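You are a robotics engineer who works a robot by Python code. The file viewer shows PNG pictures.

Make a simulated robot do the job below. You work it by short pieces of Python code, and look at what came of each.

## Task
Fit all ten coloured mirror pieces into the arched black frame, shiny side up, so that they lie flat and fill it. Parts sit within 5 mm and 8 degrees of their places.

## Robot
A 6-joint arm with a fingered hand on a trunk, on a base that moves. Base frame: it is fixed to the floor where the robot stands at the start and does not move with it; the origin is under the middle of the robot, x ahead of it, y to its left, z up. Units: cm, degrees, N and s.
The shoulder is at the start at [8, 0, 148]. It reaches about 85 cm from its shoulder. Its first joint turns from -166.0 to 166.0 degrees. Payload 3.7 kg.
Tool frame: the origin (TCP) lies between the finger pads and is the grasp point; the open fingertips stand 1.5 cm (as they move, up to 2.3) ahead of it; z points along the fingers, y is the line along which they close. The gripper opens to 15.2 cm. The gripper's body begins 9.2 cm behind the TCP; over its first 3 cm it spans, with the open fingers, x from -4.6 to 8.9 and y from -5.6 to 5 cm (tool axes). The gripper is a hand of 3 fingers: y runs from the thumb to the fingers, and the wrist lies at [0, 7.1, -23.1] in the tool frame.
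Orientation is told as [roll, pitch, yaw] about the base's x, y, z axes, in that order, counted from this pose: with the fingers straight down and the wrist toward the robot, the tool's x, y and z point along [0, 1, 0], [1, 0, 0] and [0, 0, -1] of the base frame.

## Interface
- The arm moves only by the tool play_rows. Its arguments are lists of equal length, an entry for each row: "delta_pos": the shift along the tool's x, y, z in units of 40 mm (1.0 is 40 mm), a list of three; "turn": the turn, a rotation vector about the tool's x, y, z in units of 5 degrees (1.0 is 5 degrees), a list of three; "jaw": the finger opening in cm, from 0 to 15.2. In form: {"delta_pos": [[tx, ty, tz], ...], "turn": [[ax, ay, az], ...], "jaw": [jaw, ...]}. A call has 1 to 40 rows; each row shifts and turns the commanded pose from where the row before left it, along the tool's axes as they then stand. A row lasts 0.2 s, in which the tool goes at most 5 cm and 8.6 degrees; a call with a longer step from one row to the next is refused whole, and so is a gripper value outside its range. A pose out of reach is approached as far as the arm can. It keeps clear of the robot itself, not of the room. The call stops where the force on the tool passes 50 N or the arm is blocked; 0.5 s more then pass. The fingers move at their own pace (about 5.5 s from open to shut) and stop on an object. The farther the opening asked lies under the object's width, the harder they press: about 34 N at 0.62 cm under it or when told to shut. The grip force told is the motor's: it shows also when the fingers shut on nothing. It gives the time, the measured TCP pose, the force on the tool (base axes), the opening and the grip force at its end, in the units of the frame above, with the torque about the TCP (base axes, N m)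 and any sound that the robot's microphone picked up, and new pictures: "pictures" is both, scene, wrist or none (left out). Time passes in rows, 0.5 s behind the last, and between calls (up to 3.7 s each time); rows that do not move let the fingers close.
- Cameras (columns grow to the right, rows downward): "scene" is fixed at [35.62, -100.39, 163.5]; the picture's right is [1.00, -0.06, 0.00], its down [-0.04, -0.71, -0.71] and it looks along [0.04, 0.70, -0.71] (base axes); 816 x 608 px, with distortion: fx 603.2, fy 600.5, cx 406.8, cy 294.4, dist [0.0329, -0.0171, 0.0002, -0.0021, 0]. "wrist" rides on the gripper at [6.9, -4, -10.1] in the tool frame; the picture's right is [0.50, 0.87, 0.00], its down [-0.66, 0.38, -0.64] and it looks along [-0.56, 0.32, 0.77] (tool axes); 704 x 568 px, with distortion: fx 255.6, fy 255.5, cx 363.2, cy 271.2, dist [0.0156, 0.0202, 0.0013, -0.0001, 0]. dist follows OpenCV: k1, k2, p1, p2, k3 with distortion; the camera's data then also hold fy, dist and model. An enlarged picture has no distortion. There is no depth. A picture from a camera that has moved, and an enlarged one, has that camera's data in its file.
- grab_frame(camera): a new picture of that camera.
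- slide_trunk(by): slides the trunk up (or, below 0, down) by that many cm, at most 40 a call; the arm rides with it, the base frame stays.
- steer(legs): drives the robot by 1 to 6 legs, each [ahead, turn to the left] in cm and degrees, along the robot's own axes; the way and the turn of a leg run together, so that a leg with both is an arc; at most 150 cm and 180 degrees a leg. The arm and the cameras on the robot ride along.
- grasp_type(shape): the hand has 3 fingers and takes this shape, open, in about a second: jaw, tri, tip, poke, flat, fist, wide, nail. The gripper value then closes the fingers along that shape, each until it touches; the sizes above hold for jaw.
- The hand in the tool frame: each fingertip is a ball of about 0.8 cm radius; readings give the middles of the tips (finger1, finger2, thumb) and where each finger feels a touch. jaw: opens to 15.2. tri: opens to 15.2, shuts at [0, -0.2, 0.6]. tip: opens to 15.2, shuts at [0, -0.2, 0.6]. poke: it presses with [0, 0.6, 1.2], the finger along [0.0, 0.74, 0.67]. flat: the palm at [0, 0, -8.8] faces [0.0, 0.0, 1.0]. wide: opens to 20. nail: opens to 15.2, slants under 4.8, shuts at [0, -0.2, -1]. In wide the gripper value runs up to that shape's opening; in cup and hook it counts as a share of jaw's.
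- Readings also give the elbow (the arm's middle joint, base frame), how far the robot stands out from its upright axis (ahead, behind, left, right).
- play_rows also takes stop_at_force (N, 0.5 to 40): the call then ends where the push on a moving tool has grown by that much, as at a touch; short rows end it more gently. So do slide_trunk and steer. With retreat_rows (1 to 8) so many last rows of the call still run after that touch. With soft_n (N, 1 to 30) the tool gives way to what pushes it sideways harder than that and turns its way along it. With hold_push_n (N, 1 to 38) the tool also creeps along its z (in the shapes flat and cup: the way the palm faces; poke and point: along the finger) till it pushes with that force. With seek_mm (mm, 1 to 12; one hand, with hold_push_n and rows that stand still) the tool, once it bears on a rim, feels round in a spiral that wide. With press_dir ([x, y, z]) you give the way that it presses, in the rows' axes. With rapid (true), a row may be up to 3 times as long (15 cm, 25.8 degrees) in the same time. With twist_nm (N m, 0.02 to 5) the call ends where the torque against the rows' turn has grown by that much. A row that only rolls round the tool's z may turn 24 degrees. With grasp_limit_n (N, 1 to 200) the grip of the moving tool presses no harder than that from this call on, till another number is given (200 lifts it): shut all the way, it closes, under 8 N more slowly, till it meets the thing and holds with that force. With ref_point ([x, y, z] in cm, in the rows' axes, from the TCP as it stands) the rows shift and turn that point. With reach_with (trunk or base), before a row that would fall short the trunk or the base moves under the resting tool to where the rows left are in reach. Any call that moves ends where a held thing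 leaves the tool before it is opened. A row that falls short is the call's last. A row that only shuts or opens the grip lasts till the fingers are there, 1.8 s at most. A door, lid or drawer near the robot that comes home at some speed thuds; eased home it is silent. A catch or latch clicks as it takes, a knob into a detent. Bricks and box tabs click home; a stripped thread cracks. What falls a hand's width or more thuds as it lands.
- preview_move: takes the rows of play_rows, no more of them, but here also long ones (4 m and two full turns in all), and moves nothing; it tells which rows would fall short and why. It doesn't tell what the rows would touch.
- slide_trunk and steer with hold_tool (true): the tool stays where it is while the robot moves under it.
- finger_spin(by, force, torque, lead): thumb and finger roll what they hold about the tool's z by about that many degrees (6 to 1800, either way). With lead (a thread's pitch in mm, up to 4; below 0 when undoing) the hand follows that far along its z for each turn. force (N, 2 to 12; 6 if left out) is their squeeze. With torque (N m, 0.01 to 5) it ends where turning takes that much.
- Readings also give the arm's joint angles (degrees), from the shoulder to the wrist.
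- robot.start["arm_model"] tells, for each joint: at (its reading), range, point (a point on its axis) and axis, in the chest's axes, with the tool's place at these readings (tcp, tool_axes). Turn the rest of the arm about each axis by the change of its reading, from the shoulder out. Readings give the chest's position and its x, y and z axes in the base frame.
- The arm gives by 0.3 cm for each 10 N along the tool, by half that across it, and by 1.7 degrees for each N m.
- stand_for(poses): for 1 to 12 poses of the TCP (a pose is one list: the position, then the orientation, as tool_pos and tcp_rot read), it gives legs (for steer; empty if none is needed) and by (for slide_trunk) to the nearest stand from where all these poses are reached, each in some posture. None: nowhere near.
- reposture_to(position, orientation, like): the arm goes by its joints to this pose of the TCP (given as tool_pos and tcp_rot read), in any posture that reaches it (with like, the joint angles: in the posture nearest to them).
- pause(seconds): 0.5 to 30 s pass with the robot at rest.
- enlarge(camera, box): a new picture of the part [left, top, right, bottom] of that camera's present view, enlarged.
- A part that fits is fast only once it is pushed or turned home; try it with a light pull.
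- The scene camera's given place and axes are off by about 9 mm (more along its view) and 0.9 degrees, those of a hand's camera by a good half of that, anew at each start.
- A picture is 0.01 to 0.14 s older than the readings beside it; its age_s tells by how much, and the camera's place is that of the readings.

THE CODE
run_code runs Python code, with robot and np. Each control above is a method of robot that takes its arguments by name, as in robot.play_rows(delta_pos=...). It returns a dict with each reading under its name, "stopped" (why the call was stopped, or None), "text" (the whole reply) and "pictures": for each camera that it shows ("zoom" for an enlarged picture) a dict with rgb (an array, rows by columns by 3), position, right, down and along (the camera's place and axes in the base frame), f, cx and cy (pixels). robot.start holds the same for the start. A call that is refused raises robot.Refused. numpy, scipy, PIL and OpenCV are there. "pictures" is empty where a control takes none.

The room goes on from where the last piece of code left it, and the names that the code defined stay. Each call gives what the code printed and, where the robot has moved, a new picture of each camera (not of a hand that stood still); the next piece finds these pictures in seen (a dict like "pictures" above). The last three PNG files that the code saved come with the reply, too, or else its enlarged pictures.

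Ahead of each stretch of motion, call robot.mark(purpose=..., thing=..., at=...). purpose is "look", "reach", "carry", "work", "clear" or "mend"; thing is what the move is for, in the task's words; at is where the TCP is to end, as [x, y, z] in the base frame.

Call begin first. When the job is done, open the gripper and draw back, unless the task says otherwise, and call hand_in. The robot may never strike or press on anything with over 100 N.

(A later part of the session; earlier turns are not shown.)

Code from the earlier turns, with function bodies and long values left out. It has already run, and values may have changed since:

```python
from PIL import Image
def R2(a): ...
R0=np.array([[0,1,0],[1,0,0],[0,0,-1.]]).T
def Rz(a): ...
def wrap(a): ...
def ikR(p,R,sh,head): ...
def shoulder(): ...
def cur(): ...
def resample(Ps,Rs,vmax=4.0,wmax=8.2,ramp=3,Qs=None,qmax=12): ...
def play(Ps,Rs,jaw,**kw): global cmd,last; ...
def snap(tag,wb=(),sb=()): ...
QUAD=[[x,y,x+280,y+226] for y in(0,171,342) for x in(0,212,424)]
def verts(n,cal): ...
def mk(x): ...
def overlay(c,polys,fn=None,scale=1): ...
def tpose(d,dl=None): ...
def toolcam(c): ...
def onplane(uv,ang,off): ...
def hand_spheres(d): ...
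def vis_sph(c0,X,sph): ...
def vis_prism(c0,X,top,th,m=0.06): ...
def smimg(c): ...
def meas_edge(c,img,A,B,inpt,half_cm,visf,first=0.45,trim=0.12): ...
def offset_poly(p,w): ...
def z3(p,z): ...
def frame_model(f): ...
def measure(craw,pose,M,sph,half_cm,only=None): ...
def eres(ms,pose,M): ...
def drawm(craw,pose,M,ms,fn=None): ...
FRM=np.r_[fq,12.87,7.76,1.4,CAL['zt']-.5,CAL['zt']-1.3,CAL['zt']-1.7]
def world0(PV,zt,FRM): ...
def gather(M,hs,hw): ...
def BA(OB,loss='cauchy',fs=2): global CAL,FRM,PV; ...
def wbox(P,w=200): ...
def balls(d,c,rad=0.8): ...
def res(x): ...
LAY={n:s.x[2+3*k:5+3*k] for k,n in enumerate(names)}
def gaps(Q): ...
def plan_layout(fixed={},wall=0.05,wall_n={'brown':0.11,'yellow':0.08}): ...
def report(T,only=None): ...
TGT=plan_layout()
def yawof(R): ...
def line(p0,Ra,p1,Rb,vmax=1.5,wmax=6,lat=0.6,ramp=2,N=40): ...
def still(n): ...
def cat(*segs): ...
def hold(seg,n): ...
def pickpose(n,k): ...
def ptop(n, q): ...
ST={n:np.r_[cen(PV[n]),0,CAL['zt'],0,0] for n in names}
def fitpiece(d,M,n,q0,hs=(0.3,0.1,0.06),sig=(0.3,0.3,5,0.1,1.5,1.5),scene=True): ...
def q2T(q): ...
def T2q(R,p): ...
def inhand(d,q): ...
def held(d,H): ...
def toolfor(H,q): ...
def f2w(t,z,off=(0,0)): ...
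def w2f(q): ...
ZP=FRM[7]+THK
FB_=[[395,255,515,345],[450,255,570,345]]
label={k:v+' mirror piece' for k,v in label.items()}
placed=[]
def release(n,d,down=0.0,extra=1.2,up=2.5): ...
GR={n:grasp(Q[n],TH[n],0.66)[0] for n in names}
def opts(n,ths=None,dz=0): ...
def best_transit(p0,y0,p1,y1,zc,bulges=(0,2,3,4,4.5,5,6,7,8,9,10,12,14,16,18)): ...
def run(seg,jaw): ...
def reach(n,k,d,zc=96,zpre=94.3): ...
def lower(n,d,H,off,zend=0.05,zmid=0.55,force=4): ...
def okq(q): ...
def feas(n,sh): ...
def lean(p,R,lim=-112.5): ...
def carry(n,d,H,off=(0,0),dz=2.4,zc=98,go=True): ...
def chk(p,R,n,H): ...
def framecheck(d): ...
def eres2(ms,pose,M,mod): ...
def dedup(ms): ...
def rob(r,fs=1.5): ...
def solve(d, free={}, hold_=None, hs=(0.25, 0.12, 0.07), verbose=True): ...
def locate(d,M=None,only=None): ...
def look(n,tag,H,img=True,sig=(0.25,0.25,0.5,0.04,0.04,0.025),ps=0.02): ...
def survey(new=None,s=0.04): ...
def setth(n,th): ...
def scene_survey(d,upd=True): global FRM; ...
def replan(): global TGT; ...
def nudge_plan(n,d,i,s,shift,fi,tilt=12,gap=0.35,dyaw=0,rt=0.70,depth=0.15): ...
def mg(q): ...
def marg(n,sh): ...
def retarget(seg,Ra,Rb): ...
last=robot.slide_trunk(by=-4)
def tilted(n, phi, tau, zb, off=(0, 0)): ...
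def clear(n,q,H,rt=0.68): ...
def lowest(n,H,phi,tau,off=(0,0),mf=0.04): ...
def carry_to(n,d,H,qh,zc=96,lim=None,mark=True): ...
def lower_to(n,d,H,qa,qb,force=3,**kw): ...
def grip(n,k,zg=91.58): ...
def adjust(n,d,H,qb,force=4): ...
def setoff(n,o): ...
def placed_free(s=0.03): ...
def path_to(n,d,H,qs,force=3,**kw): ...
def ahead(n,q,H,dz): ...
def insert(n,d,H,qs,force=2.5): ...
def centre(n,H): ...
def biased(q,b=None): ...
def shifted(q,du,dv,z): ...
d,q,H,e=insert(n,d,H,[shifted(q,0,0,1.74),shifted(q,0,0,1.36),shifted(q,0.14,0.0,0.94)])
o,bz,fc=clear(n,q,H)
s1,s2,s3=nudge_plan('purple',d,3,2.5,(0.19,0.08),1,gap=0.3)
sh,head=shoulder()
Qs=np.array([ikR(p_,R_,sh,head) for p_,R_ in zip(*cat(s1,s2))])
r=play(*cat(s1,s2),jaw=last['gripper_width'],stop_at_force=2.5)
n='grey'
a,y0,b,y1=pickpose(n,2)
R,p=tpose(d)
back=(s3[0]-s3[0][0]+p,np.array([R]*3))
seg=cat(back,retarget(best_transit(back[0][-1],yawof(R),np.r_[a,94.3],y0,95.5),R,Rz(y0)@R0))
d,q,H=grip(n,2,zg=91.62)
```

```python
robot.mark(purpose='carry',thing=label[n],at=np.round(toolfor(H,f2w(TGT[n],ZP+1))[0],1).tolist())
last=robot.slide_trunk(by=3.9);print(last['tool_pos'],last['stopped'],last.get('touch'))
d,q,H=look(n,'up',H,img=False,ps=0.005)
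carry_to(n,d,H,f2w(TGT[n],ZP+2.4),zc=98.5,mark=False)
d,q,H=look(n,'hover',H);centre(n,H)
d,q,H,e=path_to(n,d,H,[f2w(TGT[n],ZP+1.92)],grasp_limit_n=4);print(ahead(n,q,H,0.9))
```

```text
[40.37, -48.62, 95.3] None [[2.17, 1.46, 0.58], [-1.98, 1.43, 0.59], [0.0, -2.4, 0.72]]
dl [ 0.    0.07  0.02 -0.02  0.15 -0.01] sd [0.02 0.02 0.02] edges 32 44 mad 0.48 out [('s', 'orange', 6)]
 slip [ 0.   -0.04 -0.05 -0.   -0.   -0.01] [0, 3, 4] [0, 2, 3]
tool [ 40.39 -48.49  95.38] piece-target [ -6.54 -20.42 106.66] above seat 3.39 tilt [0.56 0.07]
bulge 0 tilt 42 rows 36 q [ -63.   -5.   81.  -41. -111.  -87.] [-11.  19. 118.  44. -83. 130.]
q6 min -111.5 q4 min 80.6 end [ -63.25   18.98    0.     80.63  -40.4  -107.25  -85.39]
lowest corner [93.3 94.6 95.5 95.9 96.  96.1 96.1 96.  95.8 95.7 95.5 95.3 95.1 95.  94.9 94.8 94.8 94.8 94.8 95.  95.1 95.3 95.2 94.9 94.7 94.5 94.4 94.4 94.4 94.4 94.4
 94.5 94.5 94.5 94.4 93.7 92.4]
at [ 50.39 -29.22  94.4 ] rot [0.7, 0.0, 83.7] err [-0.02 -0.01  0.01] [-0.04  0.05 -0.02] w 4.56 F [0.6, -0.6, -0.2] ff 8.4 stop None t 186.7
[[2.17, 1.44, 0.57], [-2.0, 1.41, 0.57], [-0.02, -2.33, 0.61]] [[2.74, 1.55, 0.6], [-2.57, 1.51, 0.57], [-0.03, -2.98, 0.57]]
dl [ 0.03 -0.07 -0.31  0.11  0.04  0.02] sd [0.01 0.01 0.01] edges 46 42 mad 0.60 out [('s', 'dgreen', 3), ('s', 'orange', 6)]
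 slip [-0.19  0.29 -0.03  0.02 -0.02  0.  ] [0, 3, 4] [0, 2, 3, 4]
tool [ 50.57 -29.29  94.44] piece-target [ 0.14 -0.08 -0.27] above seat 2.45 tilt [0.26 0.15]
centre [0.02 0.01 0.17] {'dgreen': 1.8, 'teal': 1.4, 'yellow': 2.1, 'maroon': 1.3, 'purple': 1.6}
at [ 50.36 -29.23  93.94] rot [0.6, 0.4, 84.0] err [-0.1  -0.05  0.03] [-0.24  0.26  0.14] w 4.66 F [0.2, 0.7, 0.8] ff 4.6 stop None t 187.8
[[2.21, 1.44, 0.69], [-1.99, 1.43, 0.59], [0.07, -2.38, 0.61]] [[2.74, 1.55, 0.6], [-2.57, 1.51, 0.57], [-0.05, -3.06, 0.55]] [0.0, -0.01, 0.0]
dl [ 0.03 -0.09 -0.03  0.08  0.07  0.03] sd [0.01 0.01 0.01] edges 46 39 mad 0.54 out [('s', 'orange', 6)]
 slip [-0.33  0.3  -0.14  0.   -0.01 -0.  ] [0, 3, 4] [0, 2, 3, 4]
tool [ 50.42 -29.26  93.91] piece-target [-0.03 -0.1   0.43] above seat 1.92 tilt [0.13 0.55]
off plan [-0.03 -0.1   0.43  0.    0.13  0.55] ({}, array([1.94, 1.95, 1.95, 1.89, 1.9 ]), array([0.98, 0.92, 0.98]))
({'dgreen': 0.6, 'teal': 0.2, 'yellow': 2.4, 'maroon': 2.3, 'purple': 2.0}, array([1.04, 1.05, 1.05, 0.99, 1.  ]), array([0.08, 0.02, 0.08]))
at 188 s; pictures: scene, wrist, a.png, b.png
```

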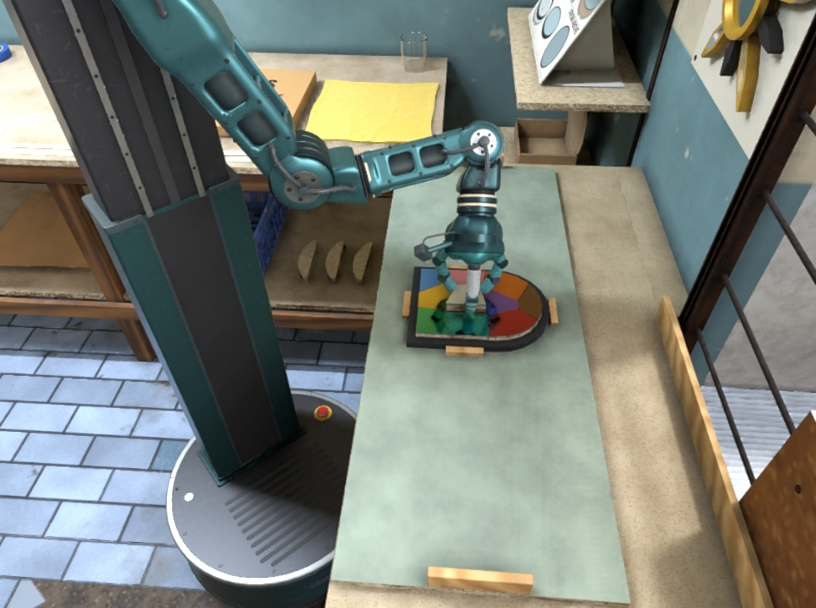

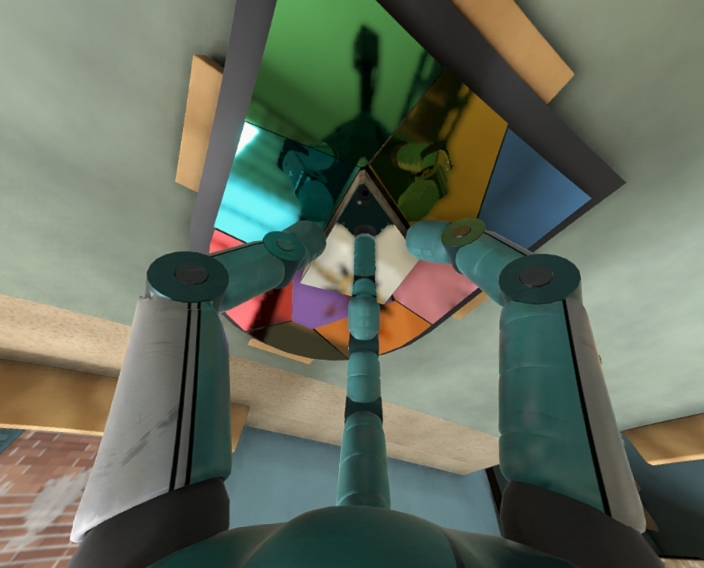

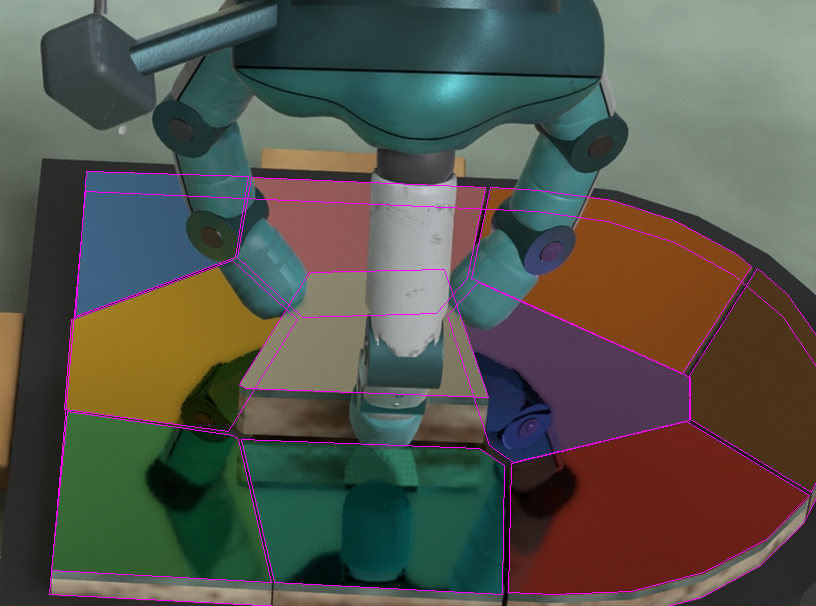

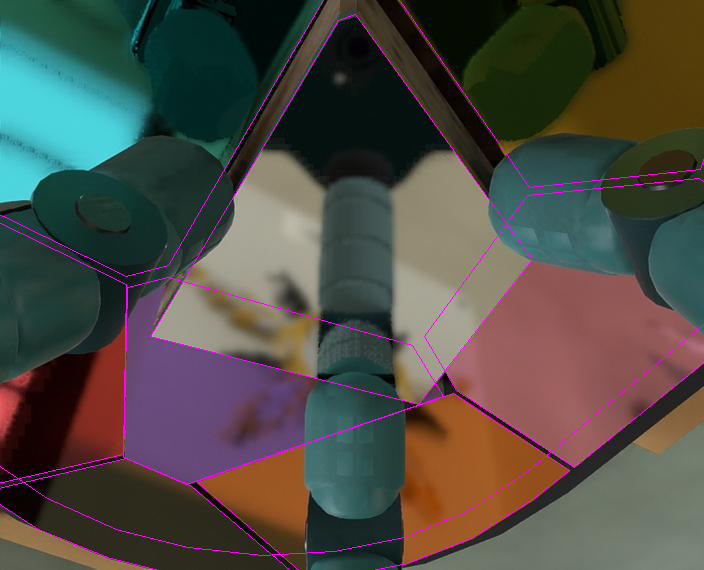

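```python
qa=shifted(q,0.025,0.08,1.82);qa[2]-=0.3;qa[5]-=0.25
d,q,H,e=insert(n,d,H,[qa,shifted(qa,0,0,1.02)])
o,bz,fc=clear(n,q,H)
if bz.max()<1.2 and abs(q[4:]).max()<2:
    r=release(n,d,extra=0.9,up=1.9);ST[n]=f2w(TGT[n],ZP);placed.append(n);d=survey(n)
```

```text
at [ 50.38 -29.05  93.04] rot [0.3, 0.3, 83.6] err [-0.08  0.14  0.03] [ 0.07 -0.09 -0.25] w 4.67 F [0.2, -0.3, -1.3] ff 4.3 stop None t 189.3
[[2.19, 1.44, 0.61], [-2.03, 1.36, 0.6], [0.07, -2.43, 0.65]] [[2.74, 1.55, 0.6], [-2.57, 1.51, 0.57], [-0.05, -3.06, 0.55]] [-0.02, 0.01, -0.03]
dl [-0.03 -0.1   0.01  0.08 -0.    0.1 ] sd [0.01 0.01 0.01] edges 44 40 mad 0.54 out [('w', 'purple', 2), ('s', 'dgreen', 3), ('s', 'orange', 6)]
 slip [-0.21 -0.21 -0.03 -0.01  0.01 -0.  ] [0, 3, 4] [0, 2, 3, 4]
tool [ 50.46 -29.14  93.01] piece-target [-0.    0.04 -0.09] above seat 1.02 tilt [ 0.3  -0.22]
off plan [ 0.    0.06 -0.22  0.    0.17 -0.52] ({'dgreen': 2.2, 'teal': 1.9, 'yellow': 1.9, 'maroon': 0.8, 'purple': 1.5}, array([1.03, 1.  , 1.  , 1.02, 1.04]), array([0.05, 0.05, 0.08]))
at [ 50.14 -29.15  94.96] rot [0.2, 0.3, 83.7] err [-0.32 -0.01  0.05] [0.06 0.09 0.11] w 5.57 F [0.2, 0.4, 0.1] ff 0.1 stop None t 191.3
dl [-0.01 -0.03  0.06  0.03 -0.02  0.01] sd [0.01 0.01 0.01] edges 48 44 mad 0.62 out [('w', 'purple', 3), ('s', 'purple', 3), ('s', 'orange', 6)]
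grey height off -0.00 tilt [ 0.33 -0.08] sd [0.01 0.02 0.22 0.02 0.22 0.34]
gaps mm: red/brown 1.5 1.6, brown/orange 2.0 1.8, brown/purple 0.2 -0.1, orange/purple 0.2 0.1, red/purple 0.3 0.2, purple/teal 2.4 2.5, teal/red 1.9 1.7, teal/grey 1.8 2.9, purple/grey 0.4 1.3, purple/maroon 2.9 3.2, maroon/orange 1.5 1.1, maroon/grey 0.1 0.6, maroon/yellow 1.4 1.5, maroon/blue 0.7 0.9, blue/yellow 1.2 0.7, yellow/dgreen 1.3 0.5, yellow/grey 2.4 2.6, dgreen/teal 0.7 0.8, grey/dgreen 2.6 2.7, blue/0 0.1 0.8, yellow/0 0.1 0.3, dgreen/0 0.8 0.5, dgreen/1 0.5 0.2, teal/1 0.2 -0.0, red/1 0.8 0.9, red/2 1.0 0.7, red/3 0.7 0.7, red/4 0.7 0.4, red/5 0.2 0.5, brown/6 0.1 0.1, brown/7 -0.0 0.0, brown/8 -0.1 -0.0, brown/9 0.0 -0.0, brown/10 0.0 0.1, orange/10 1.2 1.2, orange/11 1.2 1.0, orange/12 0.8 0.8, orange/13 0.9 0.7, orange/14 0.7 0.7, maroon/14 0.6 0.8, blue/14 0.4 1.0
off nominal mm/deg: {'dgreen': [-0.5, -0.7, -0.4], 'teal': [-0.4, -0.9, -0.1], 'blue': [-0.7, 0.3, 0.8], 'yellow': [-1.0, -0.4, 0.4], 'red': [0.7, -0.3, -0.2], 'orange': [-0.2, 0.3, -0.3], 'brown': [1.1, 0.3, 0.1], 'maroon': [-0.7, 0.4, 0.2], 'purple': [1.7, -0.3, -0.4], 'grey': [1.3, 0.8, 0.8]}
at 191 s; pictures: scene, wrist, a.png, b.png
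```

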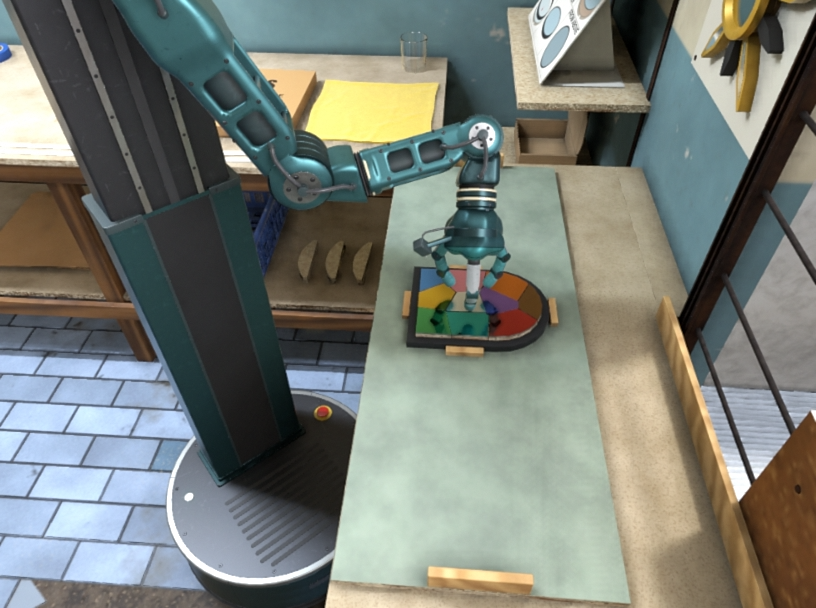

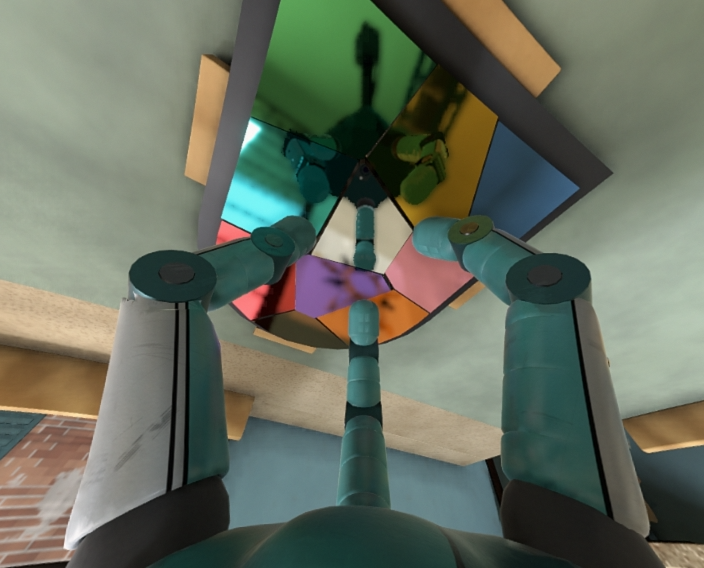

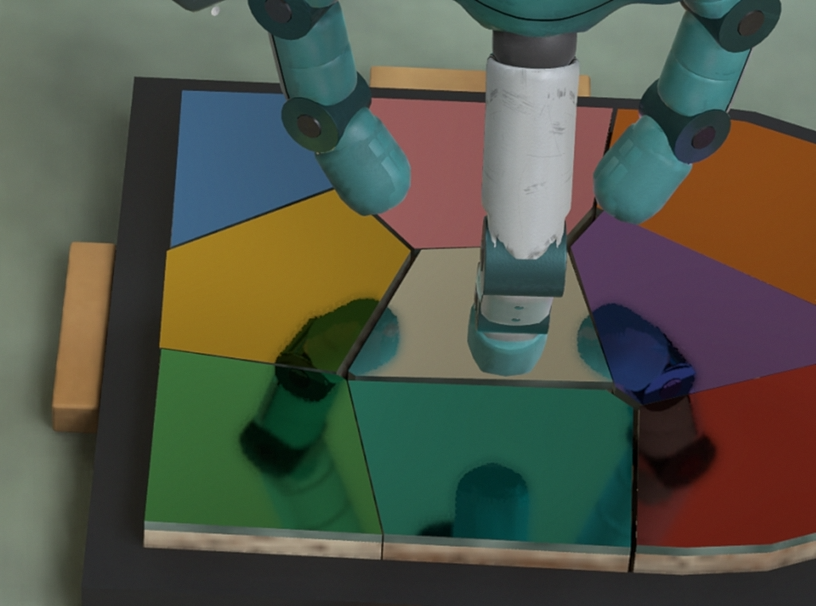

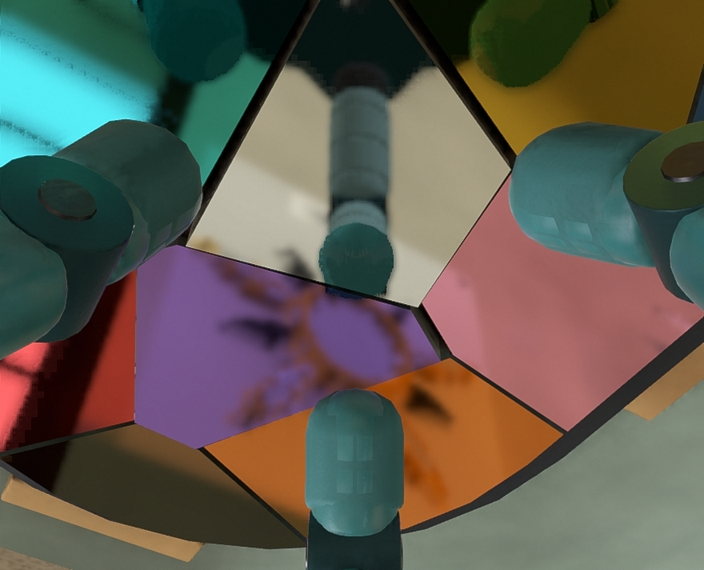

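```python
R,p=tpose(d);pe=np.array([48,-20,110.])
robot.mark(purpose='clear',thing='arched black frame with the mirror pieces',at=pe.tolist())
s=np.linspace(0,1,40);Rs=[Rz(55*min(1,t*1.5))@R for t in s];seg=resample(p+(pe-p)*s[:,None],Rs)
sh,head=shoulder();print(np.array([ikR(p_,R_,sh,head)[5] for p_,R_ in zip(*seg)]))
run(seg,15.2)
d=snap('final',wb=QUAD[:6]+[wbox([0,0,15],160)],sb=FB_);d['init']=False
qs,_=solve(d,{m:(ST[m].copy(),np.array([0.05,0.05,0.7,0.1,1.5,1.5])) for m in placed})
for m in placed:
    t=w2f(qs[m])-LAY[m];print(m,'off %.1f mm %.1f deg, height %.1f mm, tilt %.1f'%(np.linalg.norm(t[:2])*10,wrap(t[2]),(qs[m][3]-ZP)*10,np.linalg.norm(qs[m][4:])))
framecheck(d)
Image.fromarray(robot.enlarge(camera='scene',box=[390,245,570,375])['pictures']['zoom']['rgb']).save('a.png')
```

```text
[-107.89 -107.58 -106.88 -105.7  -104.46 -103.27 -102.2  -101.34 -100.77 -104.9  -109.22 -111.3 ]
at [ 47.89 -20.02 110.1 ] rot [0.2, 0.1, 138.8] err [-0.11 -0.02  0.1 ] [0.06 0.33 0.21] w 15.1 F [-0.4, 0.7, -0.5] ff 0.1 stop None t 194.0
dl [ 0.05 -0.11  0.03  0.1   0.08  0.02] sd [0.03 0.03 0.02] edges 46 50 mad 0.41 out [('w', 'purple', 3), ('w', 'Fo', 8), ('s', 'dgreen', 1)]
dgreen off 0.9 mm -0.3 deg, height 0.3 mm, tilt 1.1
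teal off 1.1 mm -0.1 deg, height 0.1 mm, tilt 0.0
blue off 0.8 mm 0.6 deg, height -0.2 mm, tilt 1.2
yellow off 1.2 mm 0.4 deg, height 0.3 mm, tilt 0.2
red off 0.6 mm -0.3 deg, height -0.1 mm, tilt 0.5
orange off 0.3 mm -0.2 deg, height 0.1 mm, tilt 0.2
brown off 1.1 mm 0.1 deg, height 0.0 mm, tilt 0.2
maroon off 0.8 mm 0.2 deg, height 0.1 mm, tilt 0.5
purple off 1.7 mm -0.4 deg, height 0.2 mm, tilt 0.3
grey off 1.4 mm 0.8 deg, height 0.1 mm, tilt 0.2
frame shift [0.0, -0.001, -0.009] 22 mad 0.40
at 194 s; pictures: scene, wrist, a.png
```

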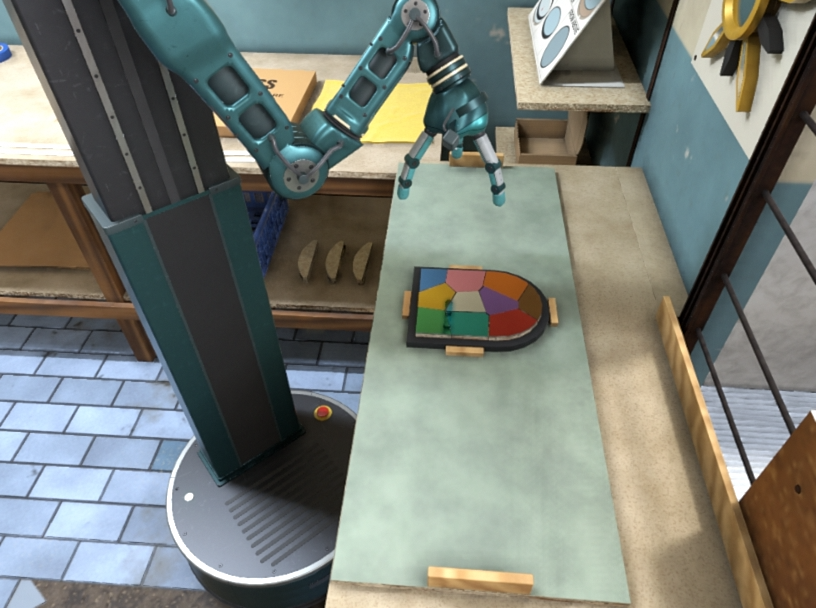

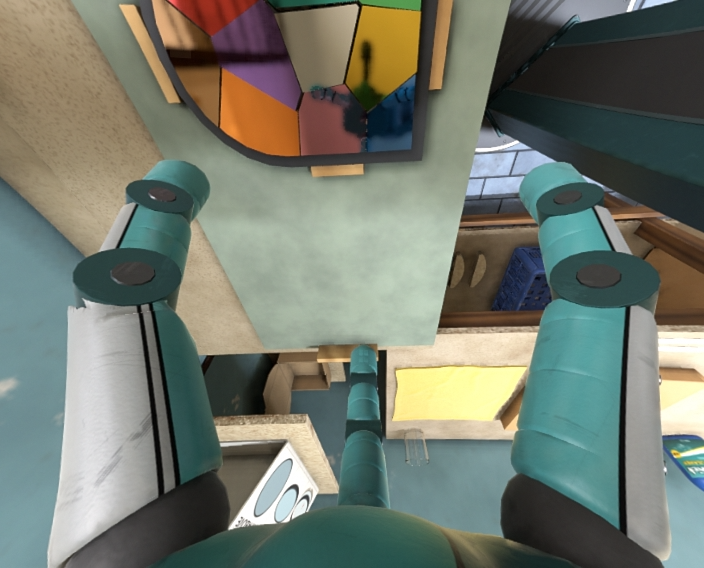

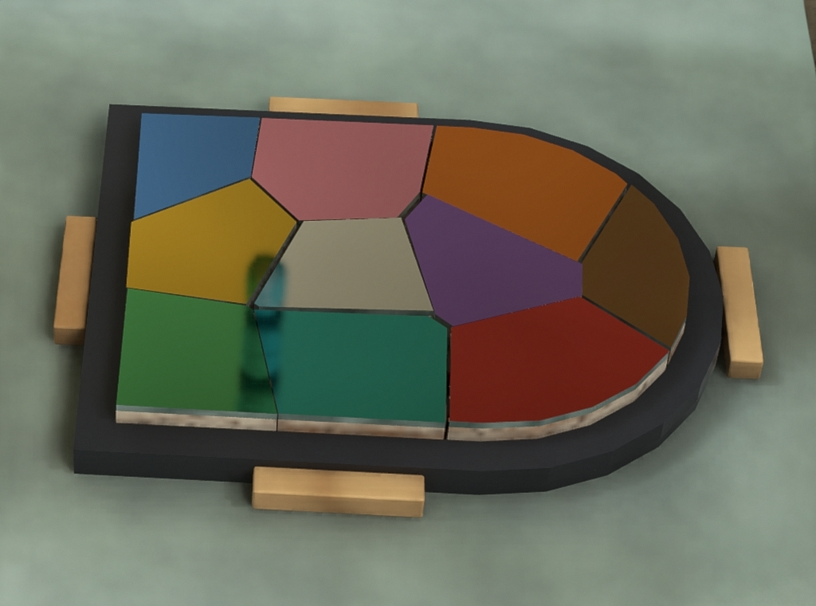

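Request:
hand_in()

```text
Handed in.
```

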